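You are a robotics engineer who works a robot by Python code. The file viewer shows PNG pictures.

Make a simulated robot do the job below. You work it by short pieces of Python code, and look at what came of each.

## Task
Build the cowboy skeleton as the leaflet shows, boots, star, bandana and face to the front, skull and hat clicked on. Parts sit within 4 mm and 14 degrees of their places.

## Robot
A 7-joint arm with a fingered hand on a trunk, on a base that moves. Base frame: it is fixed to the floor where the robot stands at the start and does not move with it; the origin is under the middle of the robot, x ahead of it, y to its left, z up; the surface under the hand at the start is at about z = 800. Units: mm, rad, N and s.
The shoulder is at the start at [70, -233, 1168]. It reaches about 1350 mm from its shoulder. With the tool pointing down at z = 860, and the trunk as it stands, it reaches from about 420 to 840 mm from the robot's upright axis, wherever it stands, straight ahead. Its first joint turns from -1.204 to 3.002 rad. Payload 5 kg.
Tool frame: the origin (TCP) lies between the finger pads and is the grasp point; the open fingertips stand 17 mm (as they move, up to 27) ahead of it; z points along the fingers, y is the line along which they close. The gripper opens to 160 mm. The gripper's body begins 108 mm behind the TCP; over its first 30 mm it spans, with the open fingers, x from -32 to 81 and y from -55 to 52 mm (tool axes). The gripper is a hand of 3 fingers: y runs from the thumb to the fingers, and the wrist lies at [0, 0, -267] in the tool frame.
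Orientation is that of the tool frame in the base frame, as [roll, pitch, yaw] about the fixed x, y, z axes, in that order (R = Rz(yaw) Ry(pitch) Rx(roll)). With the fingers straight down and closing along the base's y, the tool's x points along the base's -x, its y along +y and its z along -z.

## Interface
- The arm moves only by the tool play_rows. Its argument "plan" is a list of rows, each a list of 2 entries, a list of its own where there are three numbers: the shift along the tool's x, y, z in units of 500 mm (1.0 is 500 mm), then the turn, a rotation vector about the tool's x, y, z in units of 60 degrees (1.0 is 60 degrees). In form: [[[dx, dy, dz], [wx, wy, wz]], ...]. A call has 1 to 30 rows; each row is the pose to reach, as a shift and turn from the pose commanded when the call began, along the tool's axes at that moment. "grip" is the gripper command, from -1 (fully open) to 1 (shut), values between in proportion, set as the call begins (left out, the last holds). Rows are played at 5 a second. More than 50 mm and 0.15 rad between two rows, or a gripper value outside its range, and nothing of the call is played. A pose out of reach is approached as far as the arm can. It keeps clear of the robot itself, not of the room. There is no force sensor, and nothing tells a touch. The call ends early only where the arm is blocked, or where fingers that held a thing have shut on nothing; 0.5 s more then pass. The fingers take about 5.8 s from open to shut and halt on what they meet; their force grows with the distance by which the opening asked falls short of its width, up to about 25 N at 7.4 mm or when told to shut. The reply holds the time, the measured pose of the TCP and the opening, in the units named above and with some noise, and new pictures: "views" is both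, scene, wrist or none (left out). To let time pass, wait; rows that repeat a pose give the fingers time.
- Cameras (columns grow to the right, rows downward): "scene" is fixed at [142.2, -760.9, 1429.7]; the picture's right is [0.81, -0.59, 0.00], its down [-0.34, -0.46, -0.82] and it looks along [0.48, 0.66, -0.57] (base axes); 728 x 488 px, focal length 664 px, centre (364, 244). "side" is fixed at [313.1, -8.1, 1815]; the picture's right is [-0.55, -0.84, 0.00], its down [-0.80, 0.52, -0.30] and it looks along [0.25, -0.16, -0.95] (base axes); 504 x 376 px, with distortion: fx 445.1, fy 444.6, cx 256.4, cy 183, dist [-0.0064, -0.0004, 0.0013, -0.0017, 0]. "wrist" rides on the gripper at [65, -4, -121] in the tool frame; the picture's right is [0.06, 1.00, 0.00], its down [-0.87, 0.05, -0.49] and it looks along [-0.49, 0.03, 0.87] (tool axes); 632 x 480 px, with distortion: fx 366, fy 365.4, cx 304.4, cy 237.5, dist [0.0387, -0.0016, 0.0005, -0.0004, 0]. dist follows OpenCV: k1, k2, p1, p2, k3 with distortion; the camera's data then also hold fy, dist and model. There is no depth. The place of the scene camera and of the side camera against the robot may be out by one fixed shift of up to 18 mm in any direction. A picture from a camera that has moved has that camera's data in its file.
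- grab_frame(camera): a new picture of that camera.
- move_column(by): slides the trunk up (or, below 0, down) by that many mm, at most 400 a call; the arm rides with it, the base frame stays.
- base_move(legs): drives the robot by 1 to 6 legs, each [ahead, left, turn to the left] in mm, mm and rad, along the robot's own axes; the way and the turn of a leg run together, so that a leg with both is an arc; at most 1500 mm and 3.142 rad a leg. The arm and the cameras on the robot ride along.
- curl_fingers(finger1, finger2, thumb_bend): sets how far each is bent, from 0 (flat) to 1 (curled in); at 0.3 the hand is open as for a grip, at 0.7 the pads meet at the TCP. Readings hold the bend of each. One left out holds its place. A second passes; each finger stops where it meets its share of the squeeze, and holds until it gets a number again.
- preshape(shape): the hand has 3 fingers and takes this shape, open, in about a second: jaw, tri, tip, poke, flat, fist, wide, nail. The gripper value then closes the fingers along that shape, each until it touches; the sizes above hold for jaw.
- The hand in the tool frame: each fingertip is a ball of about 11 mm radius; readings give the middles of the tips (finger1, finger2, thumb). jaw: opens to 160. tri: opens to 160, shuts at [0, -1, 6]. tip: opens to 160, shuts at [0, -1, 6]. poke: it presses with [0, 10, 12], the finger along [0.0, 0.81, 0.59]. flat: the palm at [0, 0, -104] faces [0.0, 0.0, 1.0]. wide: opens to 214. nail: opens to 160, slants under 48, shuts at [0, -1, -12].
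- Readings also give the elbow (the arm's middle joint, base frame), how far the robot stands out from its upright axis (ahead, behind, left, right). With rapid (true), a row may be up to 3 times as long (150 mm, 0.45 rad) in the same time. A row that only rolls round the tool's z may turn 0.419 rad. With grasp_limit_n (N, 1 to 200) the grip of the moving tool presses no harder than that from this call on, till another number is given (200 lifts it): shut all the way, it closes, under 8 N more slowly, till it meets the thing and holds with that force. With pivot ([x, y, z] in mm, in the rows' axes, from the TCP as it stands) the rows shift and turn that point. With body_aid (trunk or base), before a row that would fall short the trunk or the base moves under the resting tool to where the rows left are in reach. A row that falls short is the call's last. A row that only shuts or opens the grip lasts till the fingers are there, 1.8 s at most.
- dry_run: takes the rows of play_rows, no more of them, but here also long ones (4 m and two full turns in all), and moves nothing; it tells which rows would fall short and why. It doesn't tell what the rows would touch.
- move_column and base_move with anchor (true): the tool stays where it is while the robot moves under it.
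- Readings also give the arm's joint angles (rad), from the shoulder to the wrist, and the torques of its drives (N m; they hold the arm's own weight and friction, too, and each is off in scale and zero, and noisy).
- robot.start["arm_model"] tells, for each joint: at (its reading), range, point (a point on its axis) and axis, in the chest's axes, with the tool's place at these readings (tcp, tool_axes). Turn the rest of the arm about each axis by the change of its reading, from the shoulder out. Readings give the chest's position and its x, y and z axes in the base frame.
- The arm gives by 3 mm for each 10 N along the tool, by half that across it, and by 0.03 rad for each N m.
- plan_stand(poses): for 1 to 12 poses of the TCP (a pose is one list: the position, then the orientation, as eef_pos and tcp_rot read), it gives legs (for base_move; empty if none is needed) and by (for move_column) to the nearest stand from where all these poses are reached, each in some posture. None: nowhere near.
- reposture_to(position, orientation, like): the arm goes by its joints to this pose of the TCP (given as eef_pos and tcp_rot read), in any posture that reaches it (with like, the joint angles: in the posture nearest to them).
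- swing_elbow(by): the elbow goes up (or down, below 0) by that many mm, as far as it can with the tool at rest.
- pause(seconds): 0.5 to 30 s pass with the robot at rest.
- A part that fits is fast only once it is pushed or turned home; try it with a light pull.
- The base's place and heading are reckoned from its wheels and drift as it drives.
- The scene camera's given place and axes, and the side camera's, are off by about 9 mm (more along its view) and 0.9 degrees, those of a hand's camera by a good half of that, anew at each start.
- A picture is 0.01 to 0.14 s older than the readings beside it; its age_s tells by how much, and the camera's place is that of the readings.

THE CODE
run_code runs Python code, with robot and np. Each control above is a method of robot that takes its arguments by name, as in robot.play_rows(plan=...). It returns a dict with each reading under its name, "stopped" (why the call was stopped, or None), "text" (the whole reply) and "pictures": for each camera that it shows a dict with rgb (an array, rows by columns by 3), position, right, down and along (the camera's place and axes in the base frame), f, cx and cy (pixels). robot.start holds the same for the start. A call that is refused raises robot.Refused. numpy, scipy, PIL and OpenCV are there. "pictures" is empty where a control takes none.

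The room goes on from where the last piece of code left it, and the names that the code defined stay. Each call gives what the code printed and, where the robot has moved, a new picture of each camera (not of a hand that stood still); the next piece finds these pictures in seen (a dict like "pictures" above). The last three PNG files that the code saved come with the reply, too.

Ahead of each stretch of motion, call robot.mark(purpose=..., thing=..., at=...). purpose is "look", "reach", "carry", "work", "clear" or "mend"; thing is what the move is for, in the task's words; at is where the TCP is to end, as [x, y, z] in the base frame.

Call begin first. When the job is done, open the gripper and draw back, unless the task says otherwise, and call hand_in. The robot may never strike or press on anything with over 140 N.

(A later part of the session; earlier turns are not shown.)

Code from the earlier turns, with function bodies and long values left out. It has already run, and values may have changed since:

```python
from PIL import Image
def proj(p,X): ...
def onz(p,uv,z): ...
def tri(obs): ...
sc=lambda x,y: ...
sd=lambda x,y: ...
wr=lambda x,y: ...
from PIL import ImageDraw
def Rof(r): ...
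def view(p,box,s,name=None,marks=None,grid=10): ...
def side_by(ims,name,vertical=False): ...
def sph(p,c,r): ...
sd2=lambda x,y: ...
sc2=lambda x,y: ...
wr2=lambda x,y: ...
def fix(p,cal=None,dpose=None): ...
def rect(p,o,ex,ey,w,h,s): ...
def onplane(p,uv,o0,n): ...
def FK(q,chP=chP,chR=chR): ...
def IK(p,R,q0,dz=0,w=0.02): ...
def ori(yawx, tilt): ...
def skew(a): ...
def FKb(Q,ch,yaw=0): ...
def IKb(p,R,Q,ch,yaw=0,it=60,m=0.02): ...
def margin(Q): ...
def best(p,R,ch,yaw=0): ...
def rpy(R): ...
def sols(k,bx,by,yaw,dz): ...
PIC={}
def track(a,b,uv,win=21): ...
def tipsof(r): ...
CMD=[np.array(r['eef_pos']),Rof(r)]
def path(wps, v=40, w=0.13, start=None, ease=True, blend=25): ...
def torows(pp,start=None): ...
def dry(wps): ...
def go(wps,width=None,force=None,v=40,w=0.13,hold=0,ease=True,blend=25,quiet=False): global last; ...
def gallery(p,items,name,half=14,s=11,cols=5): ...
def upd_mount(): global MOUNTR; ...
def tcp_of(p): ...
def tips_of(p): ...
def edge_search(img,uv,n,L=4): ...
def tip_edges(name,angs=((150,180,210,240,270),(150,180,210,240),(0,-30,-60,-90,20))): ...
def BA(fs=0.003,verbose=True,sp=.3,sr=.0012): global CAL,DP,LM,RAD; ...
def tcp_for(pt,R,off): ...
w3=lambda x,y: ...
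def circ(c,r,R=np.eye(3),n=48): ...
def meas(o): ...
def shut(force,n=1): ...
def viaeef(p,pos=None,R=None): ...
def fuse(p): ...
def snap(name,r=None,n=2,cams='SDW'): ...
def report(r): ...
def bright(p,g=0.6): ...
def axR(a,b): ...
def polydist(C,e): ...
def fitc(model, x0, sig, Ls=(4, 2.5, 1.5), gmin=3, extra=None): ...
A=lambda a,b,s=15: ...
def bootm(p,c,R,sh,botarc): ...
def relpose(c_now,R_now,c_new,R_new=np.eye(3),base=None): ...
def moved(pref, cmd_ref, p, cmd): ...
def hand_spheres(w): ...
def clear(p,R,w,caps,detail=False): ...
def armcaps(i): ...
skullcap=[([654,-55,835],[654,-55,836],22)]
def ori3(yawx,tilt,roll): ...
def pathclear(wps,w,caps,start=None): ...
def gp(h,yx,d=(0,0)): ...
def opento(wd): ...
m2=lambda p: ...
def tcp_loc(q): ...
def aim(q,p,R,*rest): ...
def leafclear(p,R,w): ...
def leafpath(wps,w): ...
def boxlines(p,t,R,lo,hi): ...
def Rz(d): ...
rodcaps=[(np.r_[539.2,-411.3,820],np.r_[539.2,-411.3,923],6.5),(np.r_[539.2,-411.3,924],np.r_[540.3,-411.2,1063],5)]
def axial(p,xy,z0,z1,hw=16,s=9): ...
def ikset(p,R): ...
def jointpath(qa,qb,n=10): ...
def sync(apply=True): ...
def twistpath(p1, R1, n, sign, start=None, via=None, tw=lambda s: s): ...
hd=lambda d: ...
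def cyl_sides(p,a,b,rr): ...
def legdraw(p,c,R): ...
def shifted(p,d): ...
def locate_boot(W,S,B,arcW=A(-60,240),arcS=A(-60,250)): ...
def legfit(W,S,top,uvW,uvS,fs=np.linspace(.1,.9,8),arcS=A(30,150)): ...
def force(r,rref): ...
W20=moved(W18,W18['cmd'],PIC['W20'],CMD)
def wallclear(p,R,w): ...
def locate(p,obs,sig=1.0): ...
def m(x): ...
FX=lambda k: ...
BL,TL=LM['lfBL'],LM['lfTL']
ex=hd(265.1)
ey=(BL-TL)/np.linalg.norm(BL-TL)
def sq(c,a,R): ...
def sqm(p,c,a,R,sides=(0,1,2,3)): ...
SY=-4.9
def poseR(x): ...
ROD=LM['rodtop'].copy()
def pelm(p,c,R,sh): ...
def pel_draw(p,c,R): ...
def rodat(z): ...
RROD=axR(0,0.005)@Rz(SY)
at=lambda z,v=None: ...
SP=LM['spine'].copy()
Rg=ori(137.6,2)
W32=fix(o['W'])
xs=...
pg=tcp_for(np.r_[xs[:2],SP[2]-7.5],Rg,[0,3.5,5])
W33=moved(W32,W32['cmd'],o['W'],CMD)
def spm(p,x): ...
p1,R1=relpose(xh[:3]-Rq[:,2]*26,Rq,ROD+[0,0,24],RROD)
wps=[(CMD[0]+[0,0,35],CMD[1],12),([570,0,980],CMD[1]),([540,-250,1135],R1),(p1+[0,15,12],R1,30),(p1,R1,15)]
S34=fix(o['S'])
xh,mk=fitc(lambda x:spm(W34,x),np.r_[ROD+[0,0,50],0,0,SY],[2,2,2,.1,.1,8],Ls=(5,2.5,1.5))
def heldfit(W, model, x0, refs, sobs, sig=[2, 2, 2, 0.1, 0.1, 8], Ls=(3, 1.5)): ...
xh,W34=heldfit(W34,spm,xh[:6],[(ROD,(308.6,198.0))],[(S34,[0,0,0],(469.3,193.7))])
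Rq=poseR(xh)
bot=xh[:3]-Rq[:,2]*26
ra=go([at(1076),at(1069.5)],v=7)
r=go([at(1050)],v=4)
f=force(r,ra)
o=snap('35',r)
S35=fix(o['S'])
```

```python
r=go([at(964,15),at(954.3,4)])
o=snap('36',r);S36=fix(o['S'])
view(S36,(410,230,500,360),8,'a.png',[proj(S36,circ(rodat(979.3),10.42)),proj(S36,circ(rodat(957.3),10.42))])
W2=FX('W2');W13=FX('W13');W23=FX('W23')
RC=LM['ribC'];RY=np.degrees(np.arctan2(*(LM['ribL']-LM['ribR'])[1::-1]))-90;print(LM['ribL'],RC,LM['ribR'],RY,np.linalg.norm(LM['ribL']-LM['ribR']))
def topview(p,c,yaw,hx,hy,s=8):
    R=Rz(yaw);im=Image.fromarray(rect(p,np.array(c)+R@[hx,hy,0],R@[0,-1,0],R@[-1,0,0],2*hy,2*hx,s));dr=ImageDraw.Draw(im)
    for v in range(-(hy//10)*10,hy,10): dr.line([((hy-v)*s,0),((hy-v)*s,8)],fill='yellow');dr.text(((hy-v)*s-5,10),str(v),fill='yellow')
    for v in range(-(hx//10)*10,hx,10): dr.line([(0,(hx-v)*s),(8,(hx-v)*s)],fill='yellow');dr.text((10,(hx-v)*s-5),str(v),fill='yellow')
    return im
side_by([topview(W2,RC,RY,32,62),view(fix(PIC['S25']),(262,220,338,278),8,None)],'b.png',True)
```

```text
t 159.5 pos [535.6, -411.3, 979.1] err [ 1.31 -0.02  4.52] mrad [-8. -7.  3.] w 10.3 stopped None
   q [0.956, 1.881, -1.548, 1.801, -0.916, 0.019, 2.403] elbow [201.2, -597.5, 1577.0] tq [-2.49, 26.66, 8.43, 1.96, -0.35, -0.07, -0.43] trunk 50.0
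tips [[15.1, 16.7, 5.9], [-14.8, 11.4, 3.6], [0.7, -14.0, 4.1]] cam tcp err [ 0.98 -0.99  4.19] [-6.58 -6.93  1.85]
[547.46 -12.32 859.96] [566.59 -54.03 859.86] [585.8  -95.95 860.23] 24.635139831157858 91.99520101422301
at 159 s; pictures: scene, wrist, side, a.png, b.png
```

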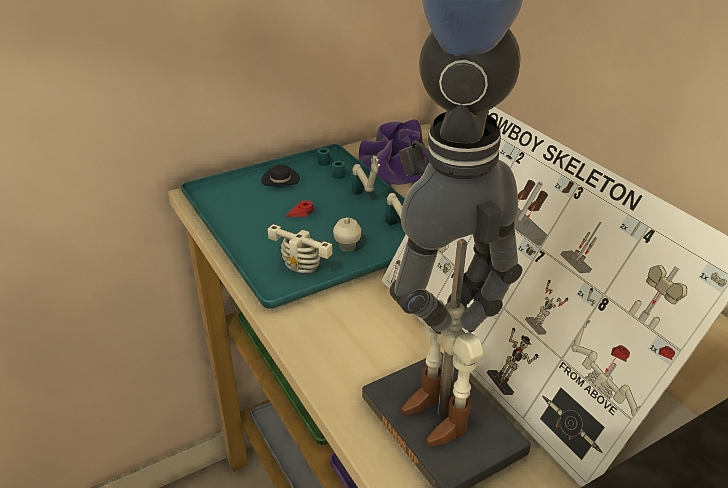

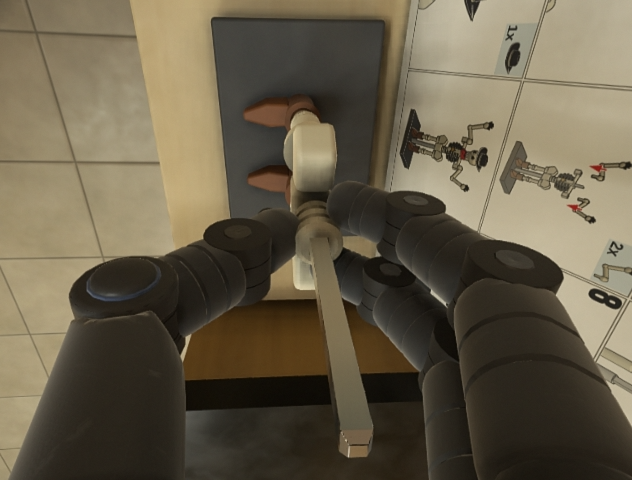

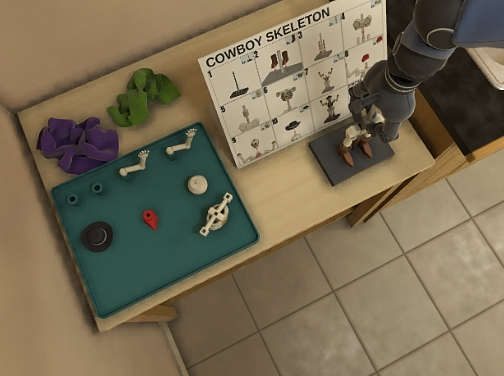

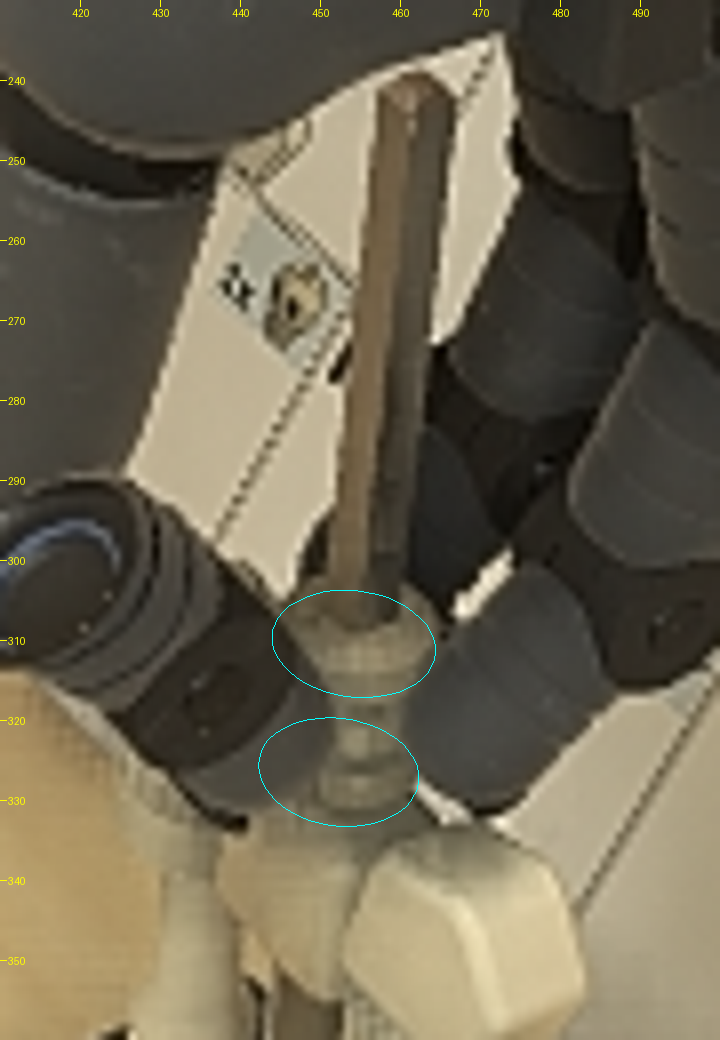

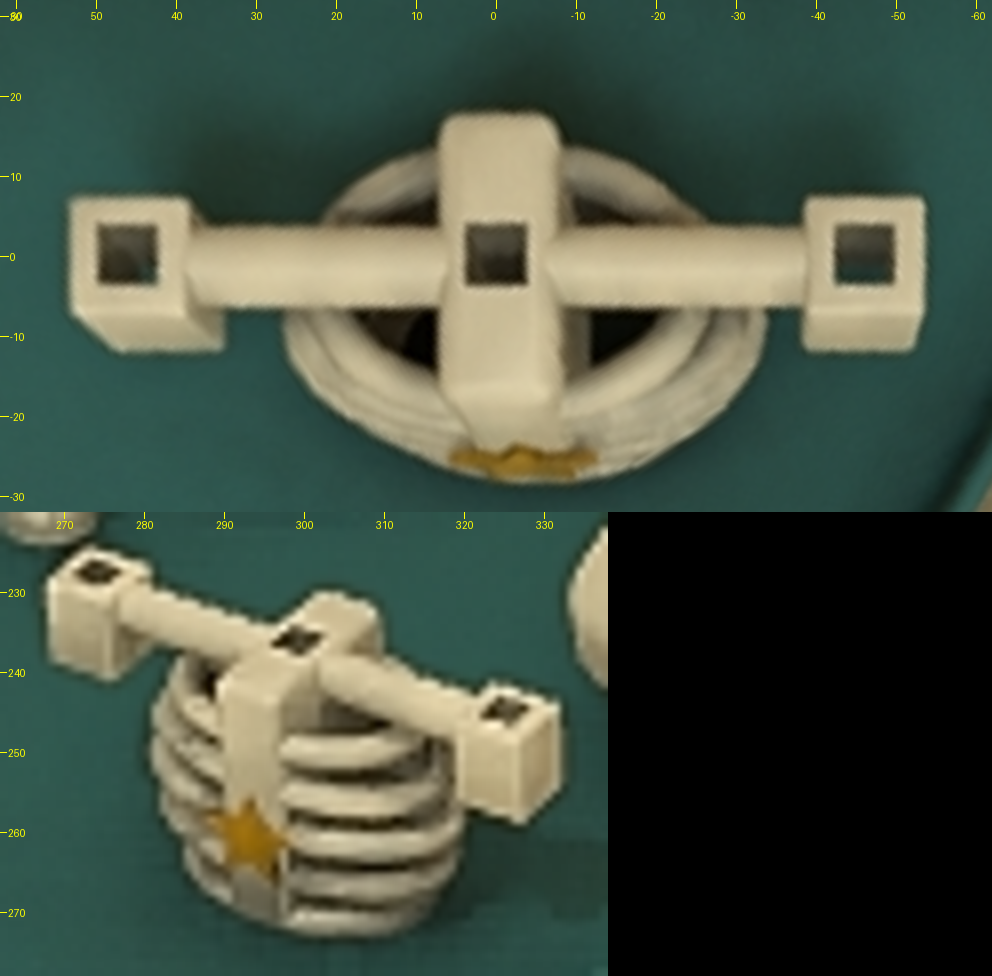

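```python
t,R=tcp_loc(W34);CAMT=R.T@(W34['position']-t);print(CAMT)
dv=CAMT-[0,0.5,5];pit=np.degrees(np.arctan2(dv[0],-dv[2]));rol=np.degrees(np.arctan2(-dv[1],-dv[2]));print(pit,rol)
Rg=ori3(RY+90,28.5,3.5);print(Rg@dv)
pg=tcp_for(RC-[0,0,13],Rg,[0,0.5,5])
w1=[(CMD[0]+[0,0,30],CMD[1],15),(CMD[0]+[0,0,125],CMD[1],40)]
w2=[([545,-320,1105],ori3(95,10,1)),(pg+[-3,-25,95],Rg),(pg+[0,0,45],Rg,25)]
print(pathclear([a[:2] for a in w1+w2],30,rodcaps),leafpath(w2+[(pg,Rg)],55),clear(pg,Rg,55,skullcap));Rp=ori3(85.1,28.5,3.5)
dry(w1+w2+[(pg,Rg),(pg+[0,0,80],Rg),([540,-250,1150],Rp),([540,-411,1130],Rp),([540,-411,1028],Rp)])
robot.mark(purpose='clear',thing='spine',at=w1[-1][0].tolist())
r=go([(CMD[0]+[0,0,4],CMD[1])],width=28,hold=3)
r=go(w1)
robot.mark(purpose='reach',thing='rib cage',at=pg.tolist())
r=go(w2,v=46,width=56)
o=snap('37',r)
W37=fix(o['W']);S37=fix(o['S'])
side_by([view(W37,(220,120,400,360),4.5,None,[proj(W37,sq(LM[k],7.7,Rz(RY))) for k in('ribL','ribC','ribR')]),view(S37,(415,280,495,380),9,None,[proj(S37,circ(rodat(979.3),10.42)),proj(S37,circ(rodat(957.3),10.42))])],'a.png')
```

```text
[  77.87   -6.66 -131.52]
29.70063410466768 3.0023839720395813
[ -0.26   3.41 157.29]
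(8.7, 1, array([15.  , 25.47,  5.84, 10.7 ]), array([ 534.29, -411.28, 1058.04])) 99.21844325245434 -1.2
every row is in reach
fingertips at the last pose, as now bent (base frame): [[558.0, -396.0, 1029.0], [551.0, -423.0, 1017.0], [527.0, -408.0, 1025.0]]
t 160.8 pos [535.8, -410.4, 977.6] err [ 1.51  0.88 -0.98] mrad [-1.  0.  1.] w 30.2 stopped None
   q [0.956, 1.883, -1.548, 1.801, -0.918, 0.028, 2.403] elbow [205.3, -599.1, 1579.5] tq [3.16, 31.53, 15.09, 0.68, 0.57, -0.31, -0.47] trunk 50.0
t 162.7 pos [535.0, -410.0, 1099.3] err [ 0.71  1.28 -0.28] mrad [-1. -2.  1.] w 29.2 stopped None
   q [1.009, 1.981, -1.354, 1.869, -1.15, 0.093, 2.405] elbow [157.3, -618.2, 1607.8] tq [-0.79, 28.1, 15.8, -0.2, 0.55, -0.2, -0.53] trunk 50.0
t 165.8 pos [567.3, -55.0, 894.9] err [-0.12  1.29 -1.38] mrad [3. 6. 3.] w 55.6 stopped None
   q [0.927, 1.4, -1.41, 1.534, -0.939, 0.391, 2.004] elbow [364.3, -446.0, 1426.8] tq [24.39, 29.82, 16.05, 3.87, 1.06, 0.44, -0.42] trunk 50.0
tips [[14.9, 38.4, 5.5], [-15.2, 38.4, 6.6], [-0.5, -40.0, 5.3]] cam tcp err [-0.12 -0.83 -0.52] [0.22 5.99 1.23]
at 166 s; pictures: scene, wrist, side, a.png
```

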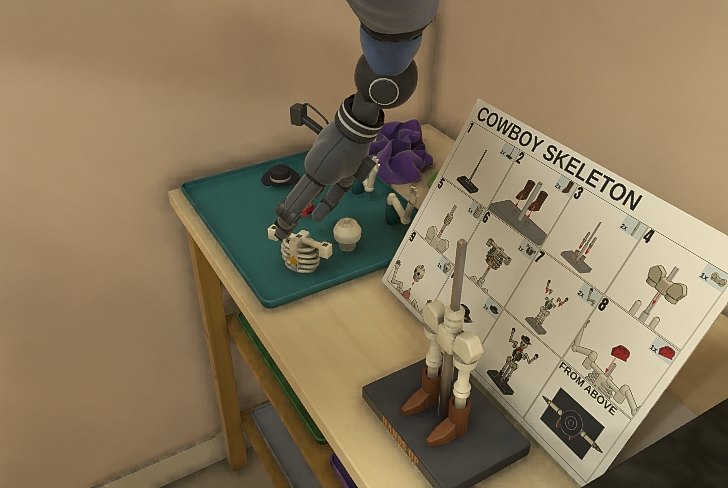

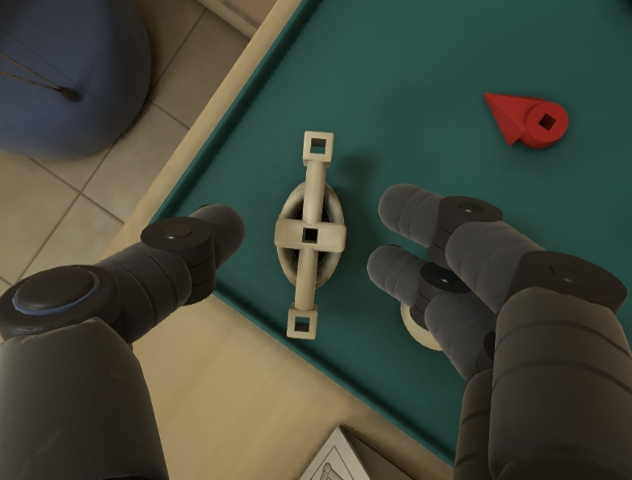

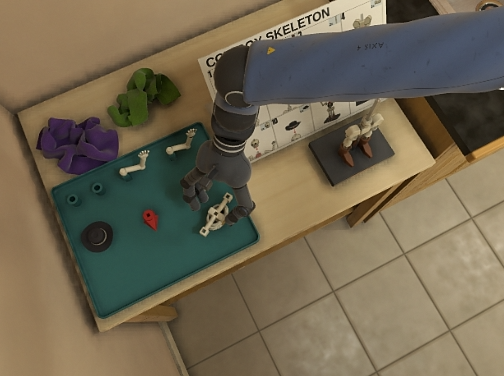

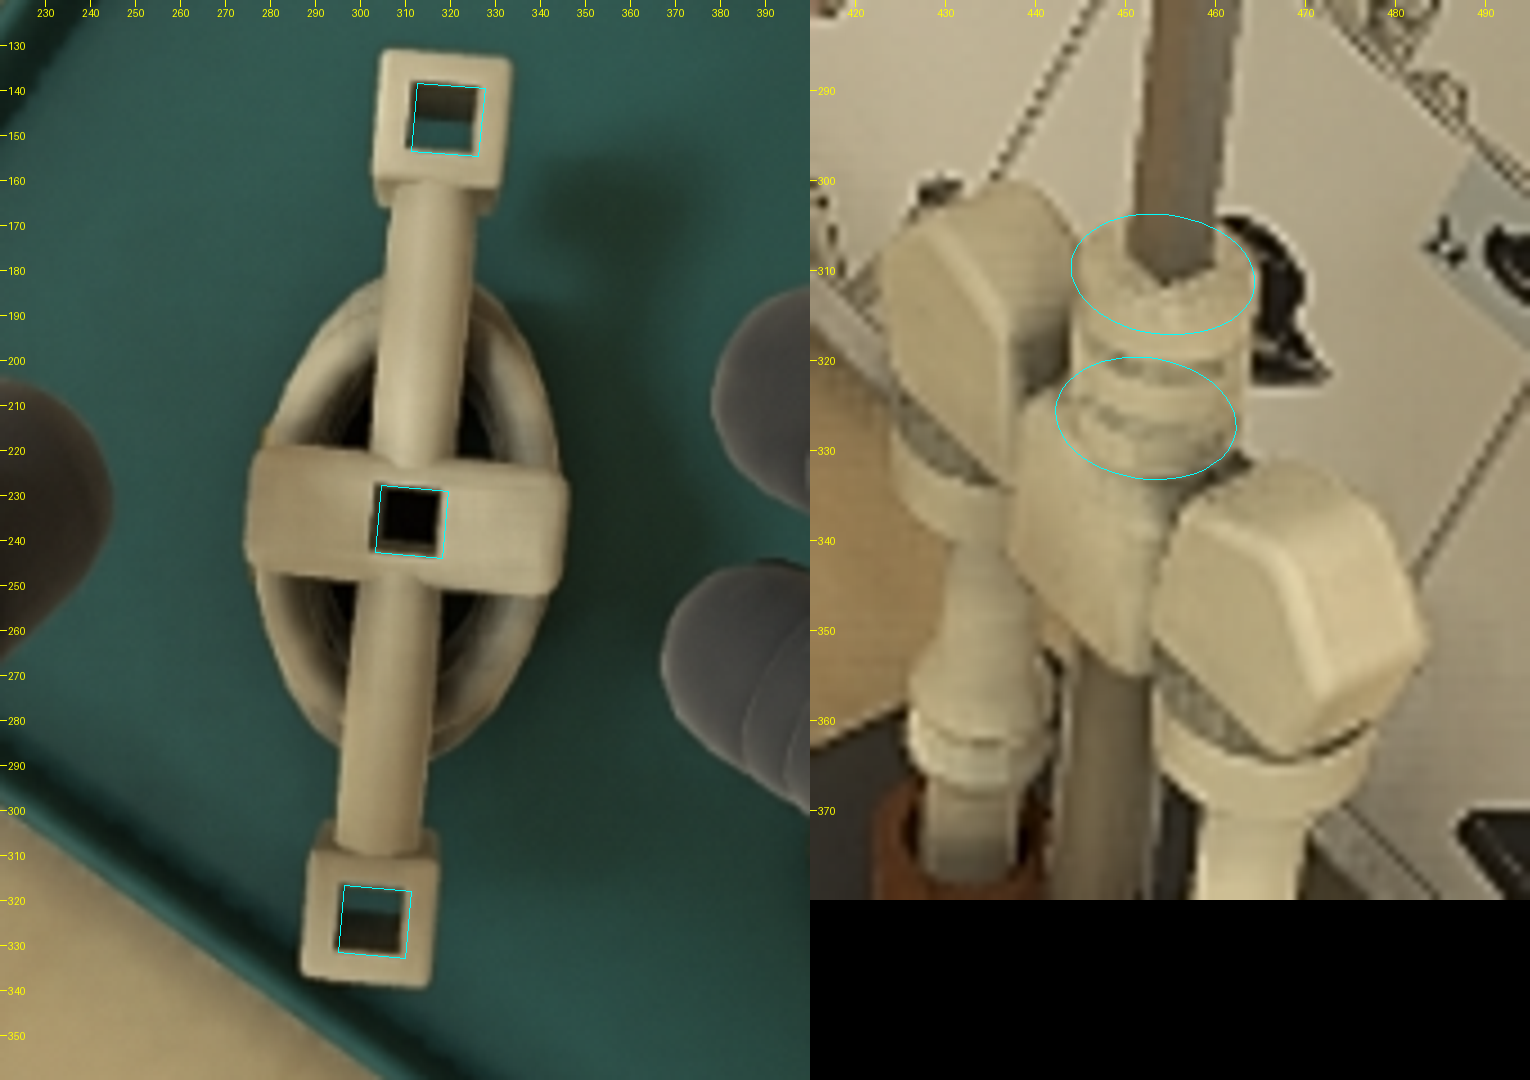

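```python
def ribm(p,x):
    R=poseR(x);c=x[:3]
    return sqm(p,c,7.7,R)+sqm(p,c+R[:,1]*46,7.7,R)+sqm(p,c-R[:,1]*46,7.7,R)
xr,mk=fitc(lambda x:ribm(shifted(W37,x[:3]),np.r_[RC,0,0,x[3]]),[0,0,0,RY],[1.5,1.5,1.5,1],Ls=(2.5,1.5))
W37=shifted(W37,xr[:3])
Rg=ori3(RY+90,29,3.2);pg=tcp_for(RC-[0,0,11.5],Rg,[0,1.5,5]);print(clear(pg,Rg,46,skullcap,True))
r=go([aim(W37,pg,Rg)],v=11,width=46)
r=shut(12)
o=snap('38',r)
W38=moved(W37,W37['cmd'],o['W'],CMD);S38=fix(o['S'])
xh,mk=fitc(lambda x:ribm(W38,x),np.r_[RC,0,0,RY],[2,2,2,.1,.1,8],Ls=(6,3,1.5))
side_by([view(W38,(230,110,390,380),4,None,mk(W38)),view(S38,(262,200,365,278),8,None,[proj(S38,LM[k]) for k in('ribL','ribR','skull')])],'a.png')
```

```text
fit [0.732, 0.26, -0.126, 24.684] 
 sd [0.039, 0.038, 0.185, 0.061] n 72 rms px 0.27
(3.1, 0, array([-15.  ,  50.29, -13.47,  13.5 ]))
t 167.4 pos [566.7, -56.2, 855.3] err [0.8  1.07 1.42] mrad [-4.  2. -0.] w 45.0 stopped None
   q [0.873, 1.37, -1.421, 1.497, -0.867, 0.382, 1.995] elbow [366.9, -434.9, 1410.2] tq [24.86, 30.78, 14.98, 3.36, 0.95, 0.42, -0.45] trunk 50.0
t 168.7 pos [567.0, -56.3, 855.3] err [1.1  0.97 1.42] mrad [-5.  1. -3.] w 30.8 stopped None
   q [0.873, 1.37, -1.421, 1.497, -0.867, 0.38, 1.995] elbow [367.9, -440.5, 1409.7] tq [24.61, 31.32, 15.22, 3.51, 0.99, 0.48, -0.51] trunk 50.0
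tips [[15.1, 26.4, 6.1], [-15.3, 26.5, 5.7], [-0.3, -26.5, 5.5]] cam tcp err [-0.49 -1.27  0.03] [-4.88 -0.32 -0.56]
fit [567.25, -53.482, 859.328, 0.015, 0.014, 25.077] 
 sd [0.03, 0.04, 0.104, 0.022, 0.046, 0.05] n 72 rms px 0.28
at 169 s; pictures: scene, wrist, side, a.png
```

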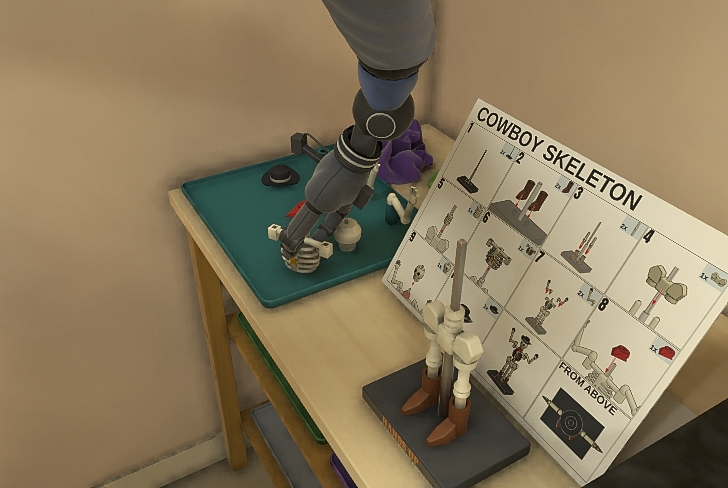

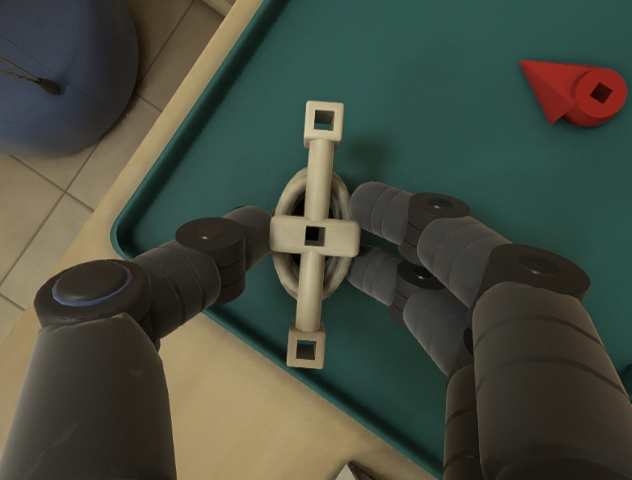

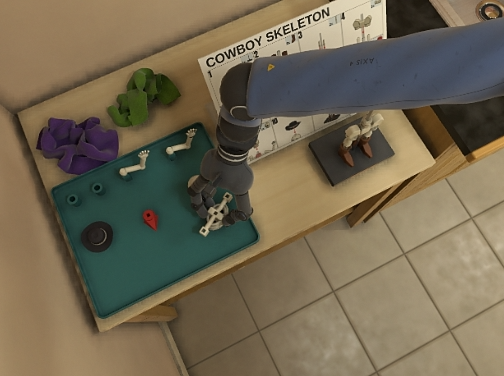

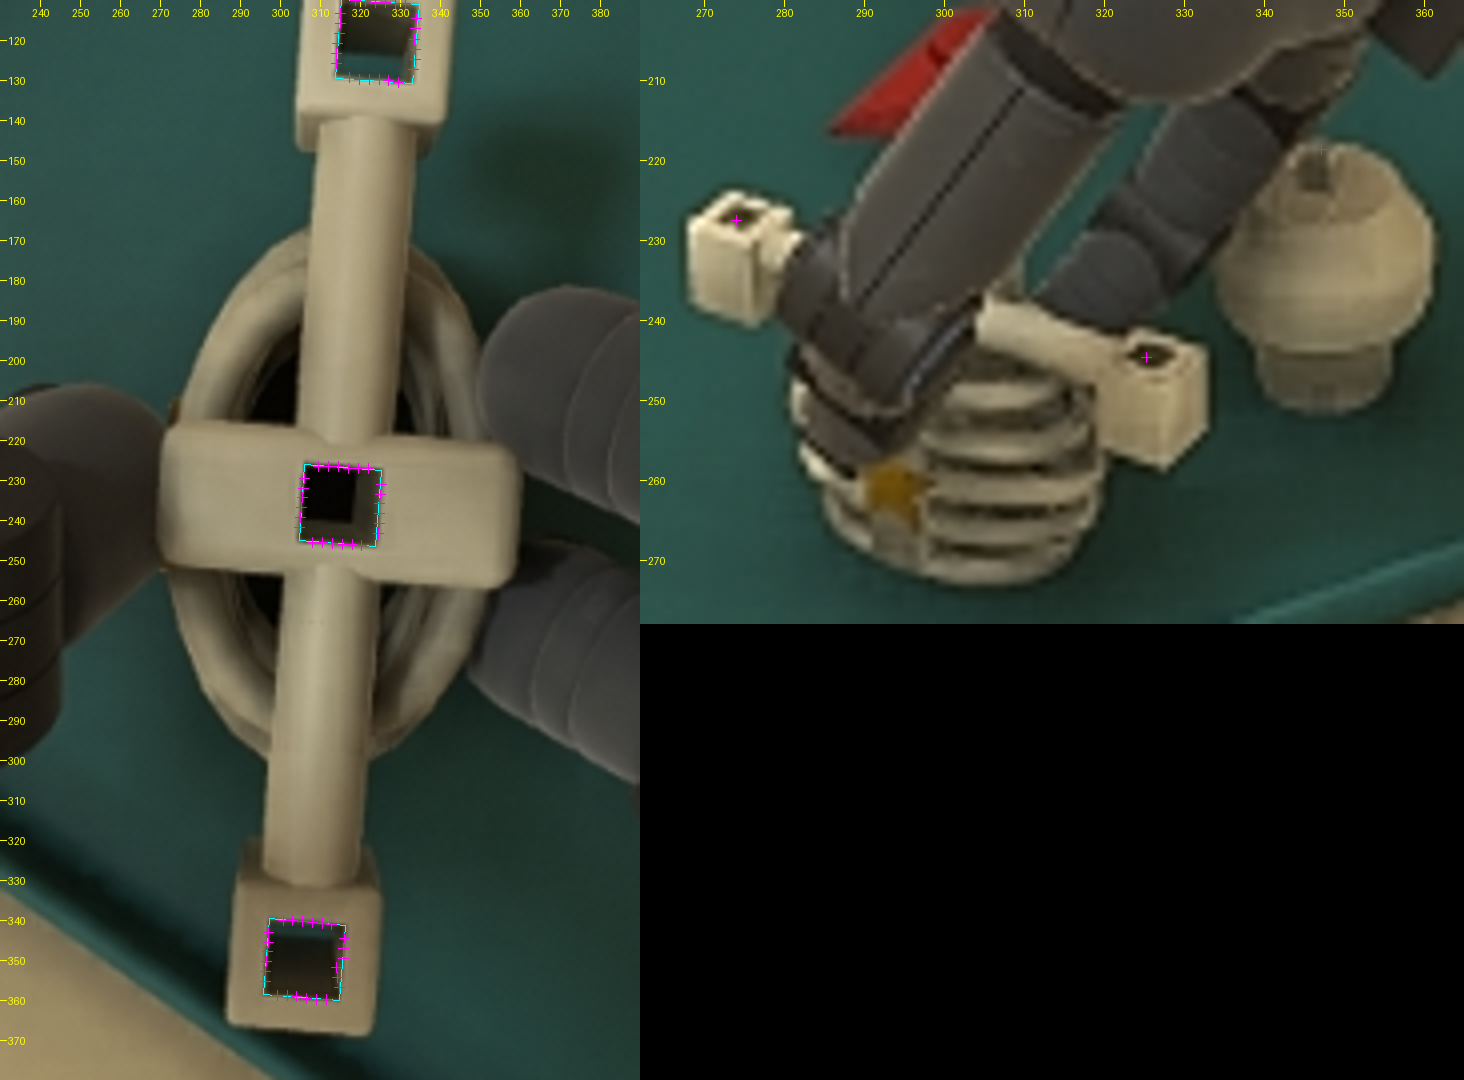

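```python
Rq=Rz(xh[5]);p1,R1=relpose(xh[:3]-[0,0,56],Rq,ROD+[0,0,12],RROD)
wps=[(CMD[0]+[0,0,35],CMD[1],12),([555,-130,1010],CMD[1]),([540,-280,1145],R1),(p1+[0,15,12],R1,30),(p1,R1,15)]
print(pathclear([a[:2] for a in wps],31,rodcaps));dry(wps+[(p1-[0,0,98],R1)])
robot.mark(purpose='carry',thing='rib cage',at=(p1-[0,0,97]).tolist())
r=go(wps,v=44)
o=snap('39',r,n=4)
W39=fix(o['W']);S39=fix(o['S'])
xh,mk=fitc(lambda x:ribm(W39,x),np.r_[ROD+[0,0,68],0,0,SY],[2,2,2,.01,.01,8],Ls=(5,2.5,1.5))
Rq=poseR(xh)
side_by([view(bright(W39),(295,216,335,256),15,None,mk(W39)[:4]+[proj(W39,sq(ROD,3.7,RROD))],grid=5),view(S39,(420,140,535,260),8.5,None,[proj(S39,ROD)]+[proj(S39,sq(xh[:3]+Rq[:,1]*s,7.7,Rq)) for s in(46,0,-46)])],'a.png')
```

```text
(42.9, 1, array([-15.  ,  25.96,   5.86,  10.7 ]), array([ 537.37, -413.71, 1129.07]))
every row is in reach
fingertips at the last pose, as now bent (base frame): [[565.0, -400.0, 1032.0], [564.0, -426.0, 1017.0], [512.0, -410.0, 1028.0]]
t 172.8 pos [537.1, -414.5, 1130.4] err [-0.27 -0.79  1.33] mrad [1. 0. 3.] w 30.7 stopped None
   q [1.028, 2.051, -1.471, 1.682, -0.908, 0.644, 2.19] elbow [124.5, -627.5, 1620.0] tq [-4.38, 28.34, 16.22, -1.45, 1.26, 0.49, -0.53] trunk 50.0
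tips [[15.1, 26.4, 6.1], [-15.3, 26.5, 5.7], [-0.3, -26.5, 5.5]] cam tcp err [-2.7  -1.93 -1.04] [-0.2   1.79  2.86]
fit [538.204, -412.695, 1135.842, 0.018, -0.0, -4.943] 
 sd [0.029, 0.044, 0.175, 0.005, 0.01, 0.042] n 72 rms px 0.76
at 173 s; pictures: scene, wrist, side, a.png
```

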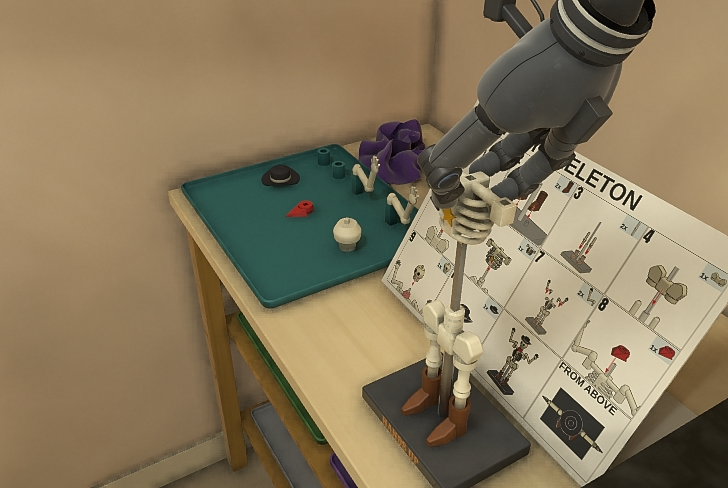

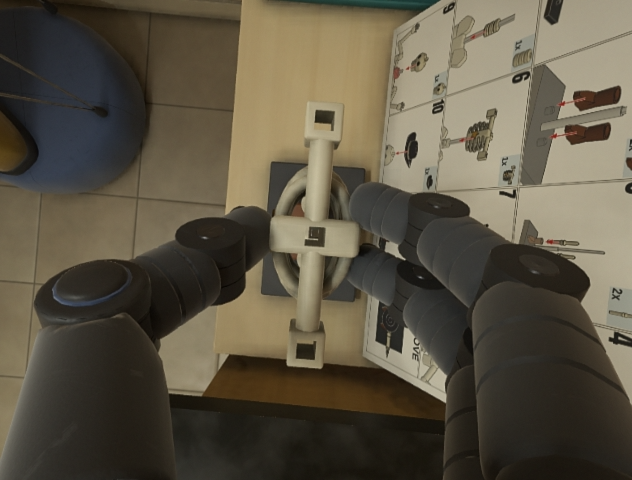

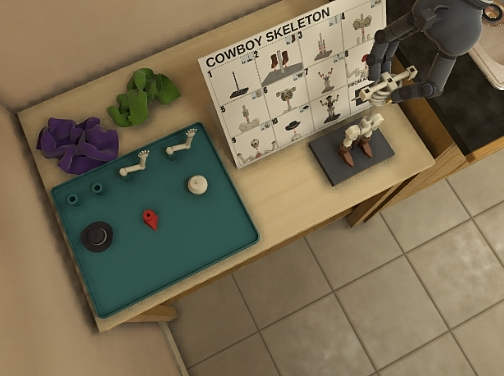

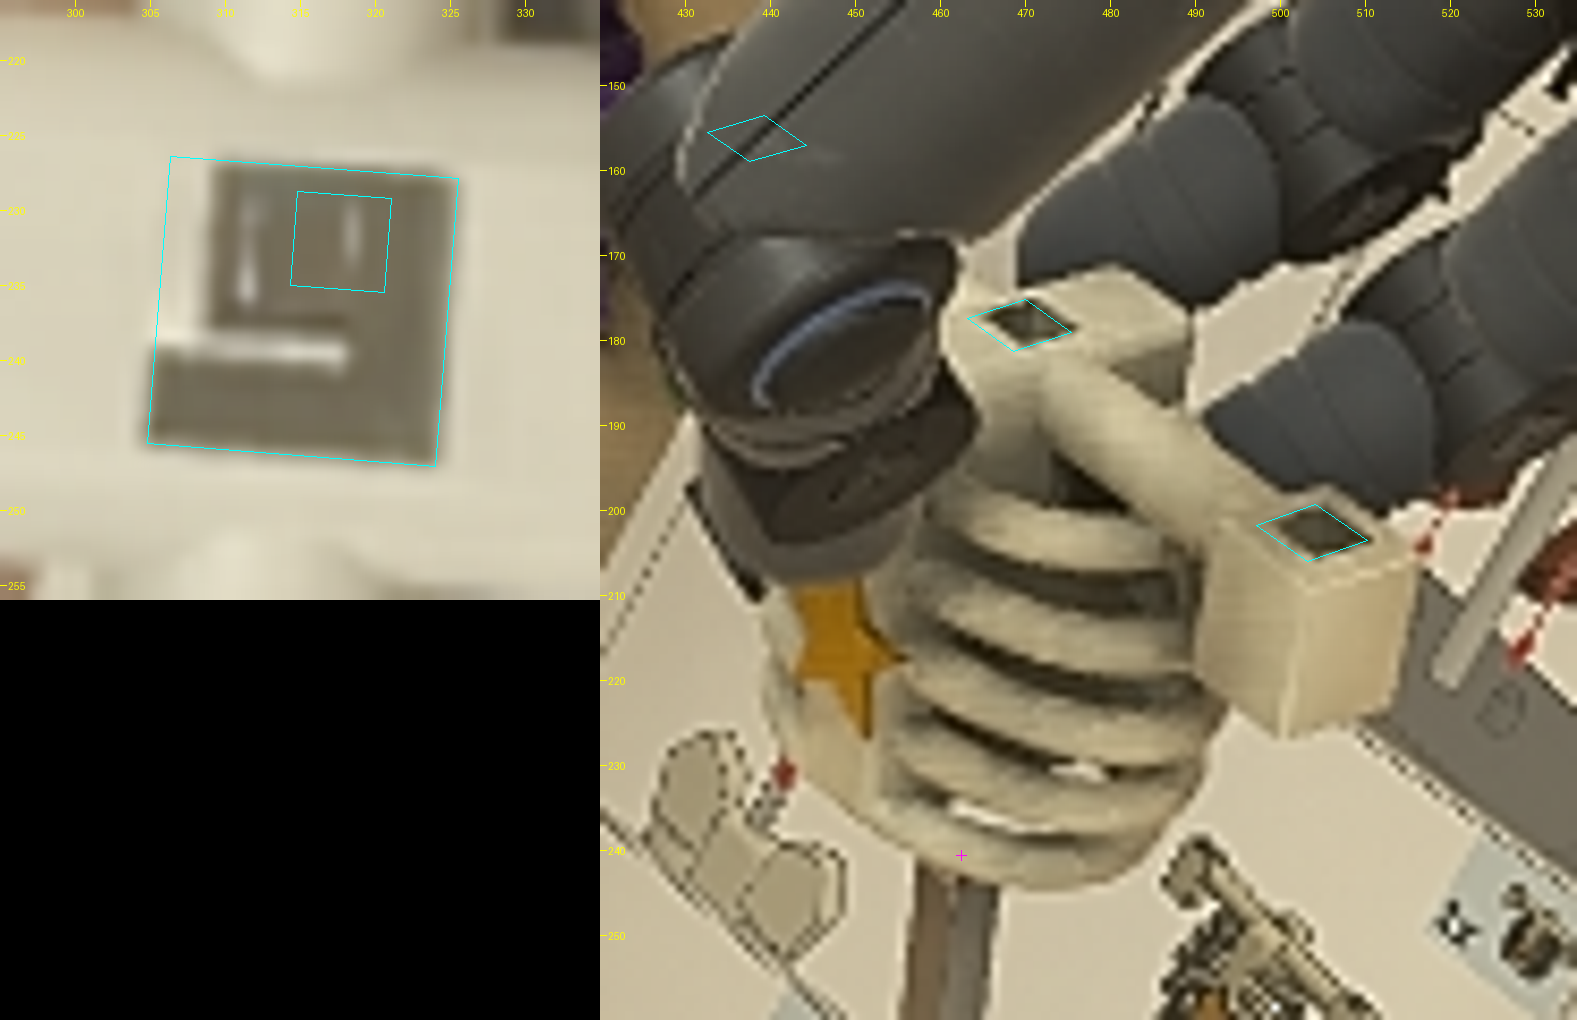

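```python
def ribm2(p,x):
    R=poseR(x);c=x[:3]
    return sqm(p,c,7.7,R,(0,1))+sqm(p,c+R[:,1]*46,7.7,R,(3,))+sqm(p,c-R[:,1]*46,7.7,R,(1,))
xh,W39s=heldfit(W39,ribm2,xh,[(ROD,(315.0,232.3))],[(S39,[0,0,0],(469.8,177.9)),(S39,[0,-46,0],(504.0,202.4)),(W39,[3.85,-3.85,-53.5],(318.1,240.6))],sig=[2,2,2,.1,.1,.1],Ls=(2,1.5))
Rq=poseR(xh);bot=xh[:3]-Rq[:,2]*56;base=[CMD[0].copy(),CMD[1].copy()];print(bot)
ra=go([at(1069.5)],v=4)
r=go([at(1048)],v=4.5);f=force(r,ra);print('force',f)
o=snap('40',r);S40=fix(o['S'])
side_by([view(bright(o['W']),(295,216,335,256),15,None,grid=5),view(S40,(420,170,535,290),6,None,[proj(S40,sq(rodat(1104)+RROD[:,1]*s,7.7,RROD)) for s in(0,-46)])],'a.png')
```

```text
fit [539.574, -412.445, 1135.625, 0.025, 0.03, -4.959, 1.32, 0.247, 0.078] 
 sd [0.385, 0.256, 0.317, 0.003, 0.004, 0.101, 0.383, 0.253, 0.333] n 24 rms px 0.11
 extra [ 0.53  0.31  0.43  0.01  0.55  0.06  0.03 -0.25]
[ 537.91 -411.07 1079.67]
t 173.7 pos [538.6, -412.6, 1119.8] err [ 0.16 -0.06  0.88] mrad [2. 1. 2.] w 30.7 stopped None
   q [1.033, 2.051, -1.487, 1.698, -0.883, 0.602, 2.196] elbow [125.6, -629.9, 1616.0] tq [-3.87, 29.19, 16.62, -0.55, 1.38, 0.39, -0.57] trunk 50.0
t 175.4 pos [538.7, -412.9, 1097.0] err [ 0.39 -0.36 -0.42] mrad [3. 3. 3.] w 30.6 stopped None
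   q [1.04, 2.033, -1.531, 1.689, -0.846, 0.59, 2.196] elbow [126.9, -629.9, 1609.4] tq [-3.57, 28.83, 16.75, -0.52, 1.59, 0.24, -0.53] trunk 50.0
force [-0.85 -0.26  0.68]
tips [[15.1, 26.4, 6.1], [-15.3, 26.5, 5.7], [-0.3, -26.5, 5.5]] cam tcp err [-0.55 -1.68 -1.12] [2.59 1.87 2.14]
at 175 s; pictures: scene, wrist, side, a.png
```

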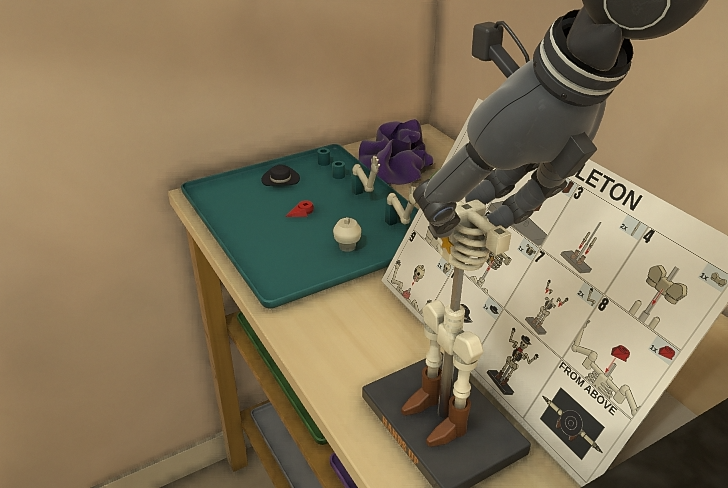

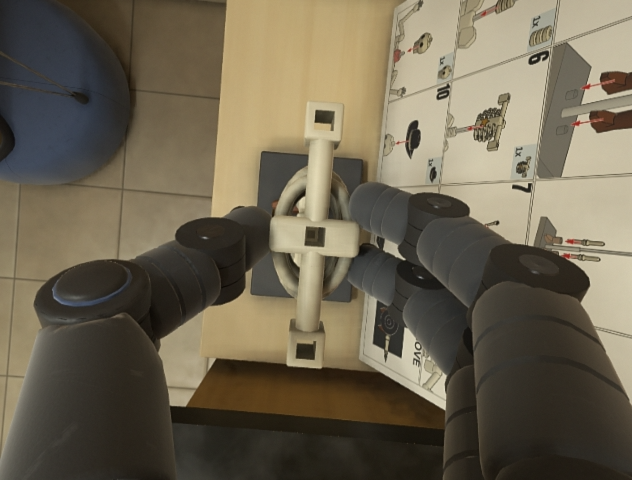

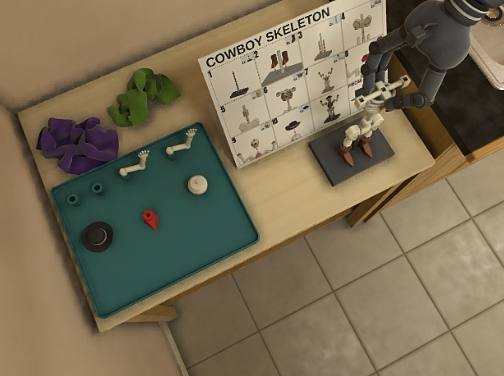

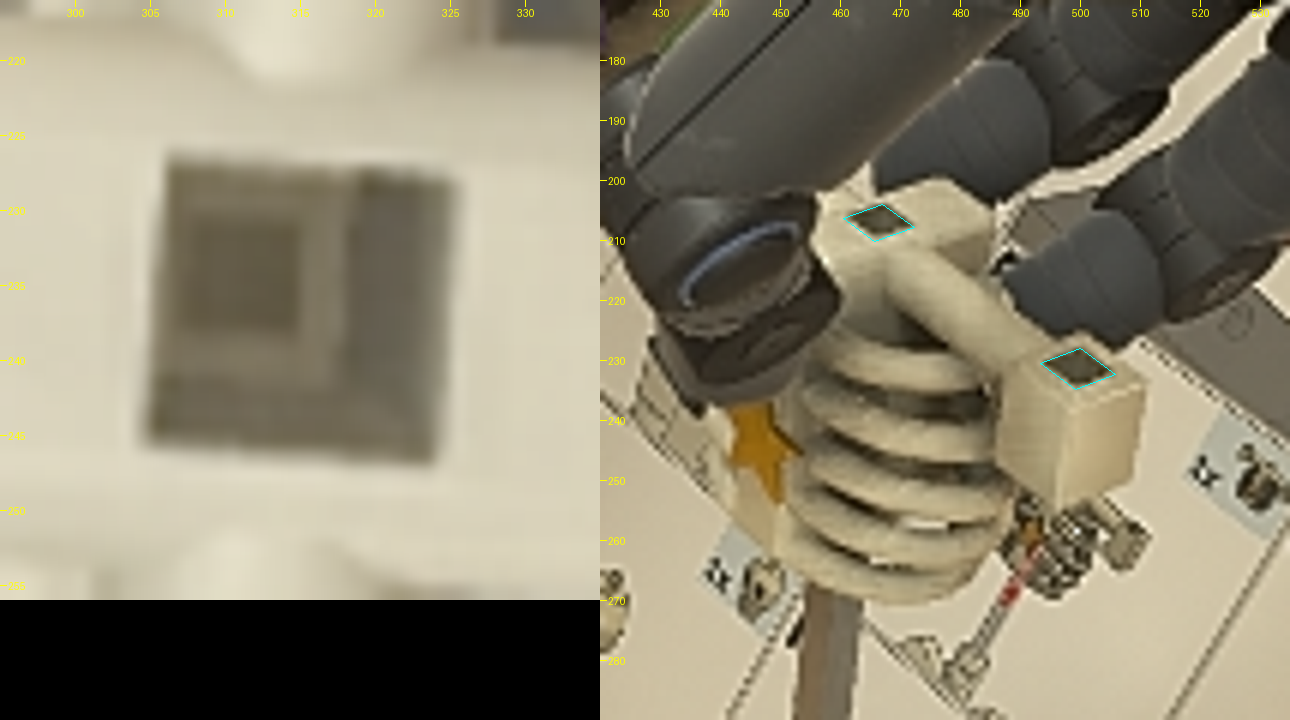

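```python
ra=r
r=go([at(990,13),at(980.3,4)])
o=snap('41',r);S41=fix(o['S'])
view(S41,(410,225,520,345),8,'a.png',[proj(S41,sq(rodat(1037.3)+RROD[:,1]*s,7.7,RROD)) for s in(0,-46)])
W9=moved(FX('W8'),PIC['W8']['cmd'],PIC['W9'],PIC['W9']['cmd']);W15=FX('W15');W8=FX('W8')
side_by([view(W15,(245,170,390,260),7,None),view(W9,(60,0,220,210),3.5,None)],'b.png')
side_by([Image.fromarray(rect(fix(PIC['W25']),TL+ex*205+ey*120,ex,ey,105,90,7)),Image.fromarray(rect(W20,TL+ex*255+ey*115,ex,ey,150,95,7))],'c.png')
```

```text
t 177.4 pos [539.7, -413.5, 1030.4] err [ 1.81 -0.98  0.68] mrad [2. 1. 2.] w 30.6 stopped None
   q [1.056, 1.977, -1.662, 1.653, -0.728, 0.564, 2.199] elbow [151.2, -624.8, 1588.0] tq [-2.92, 25.77, 14.25, -0.35, 1.3, -0.01, -0.52] trunk 50.0
tips [[14.8, 24.7, 5.7], [-14.8, 25.4, 5.8], [-0.3, -26.5, 5.5]] cam tcp err [-0.6  -1.    0.28] [2.59 2.33 2.64]
at 177 s; pictures: scene, wrist, side, a.png, b.png, c.png
```

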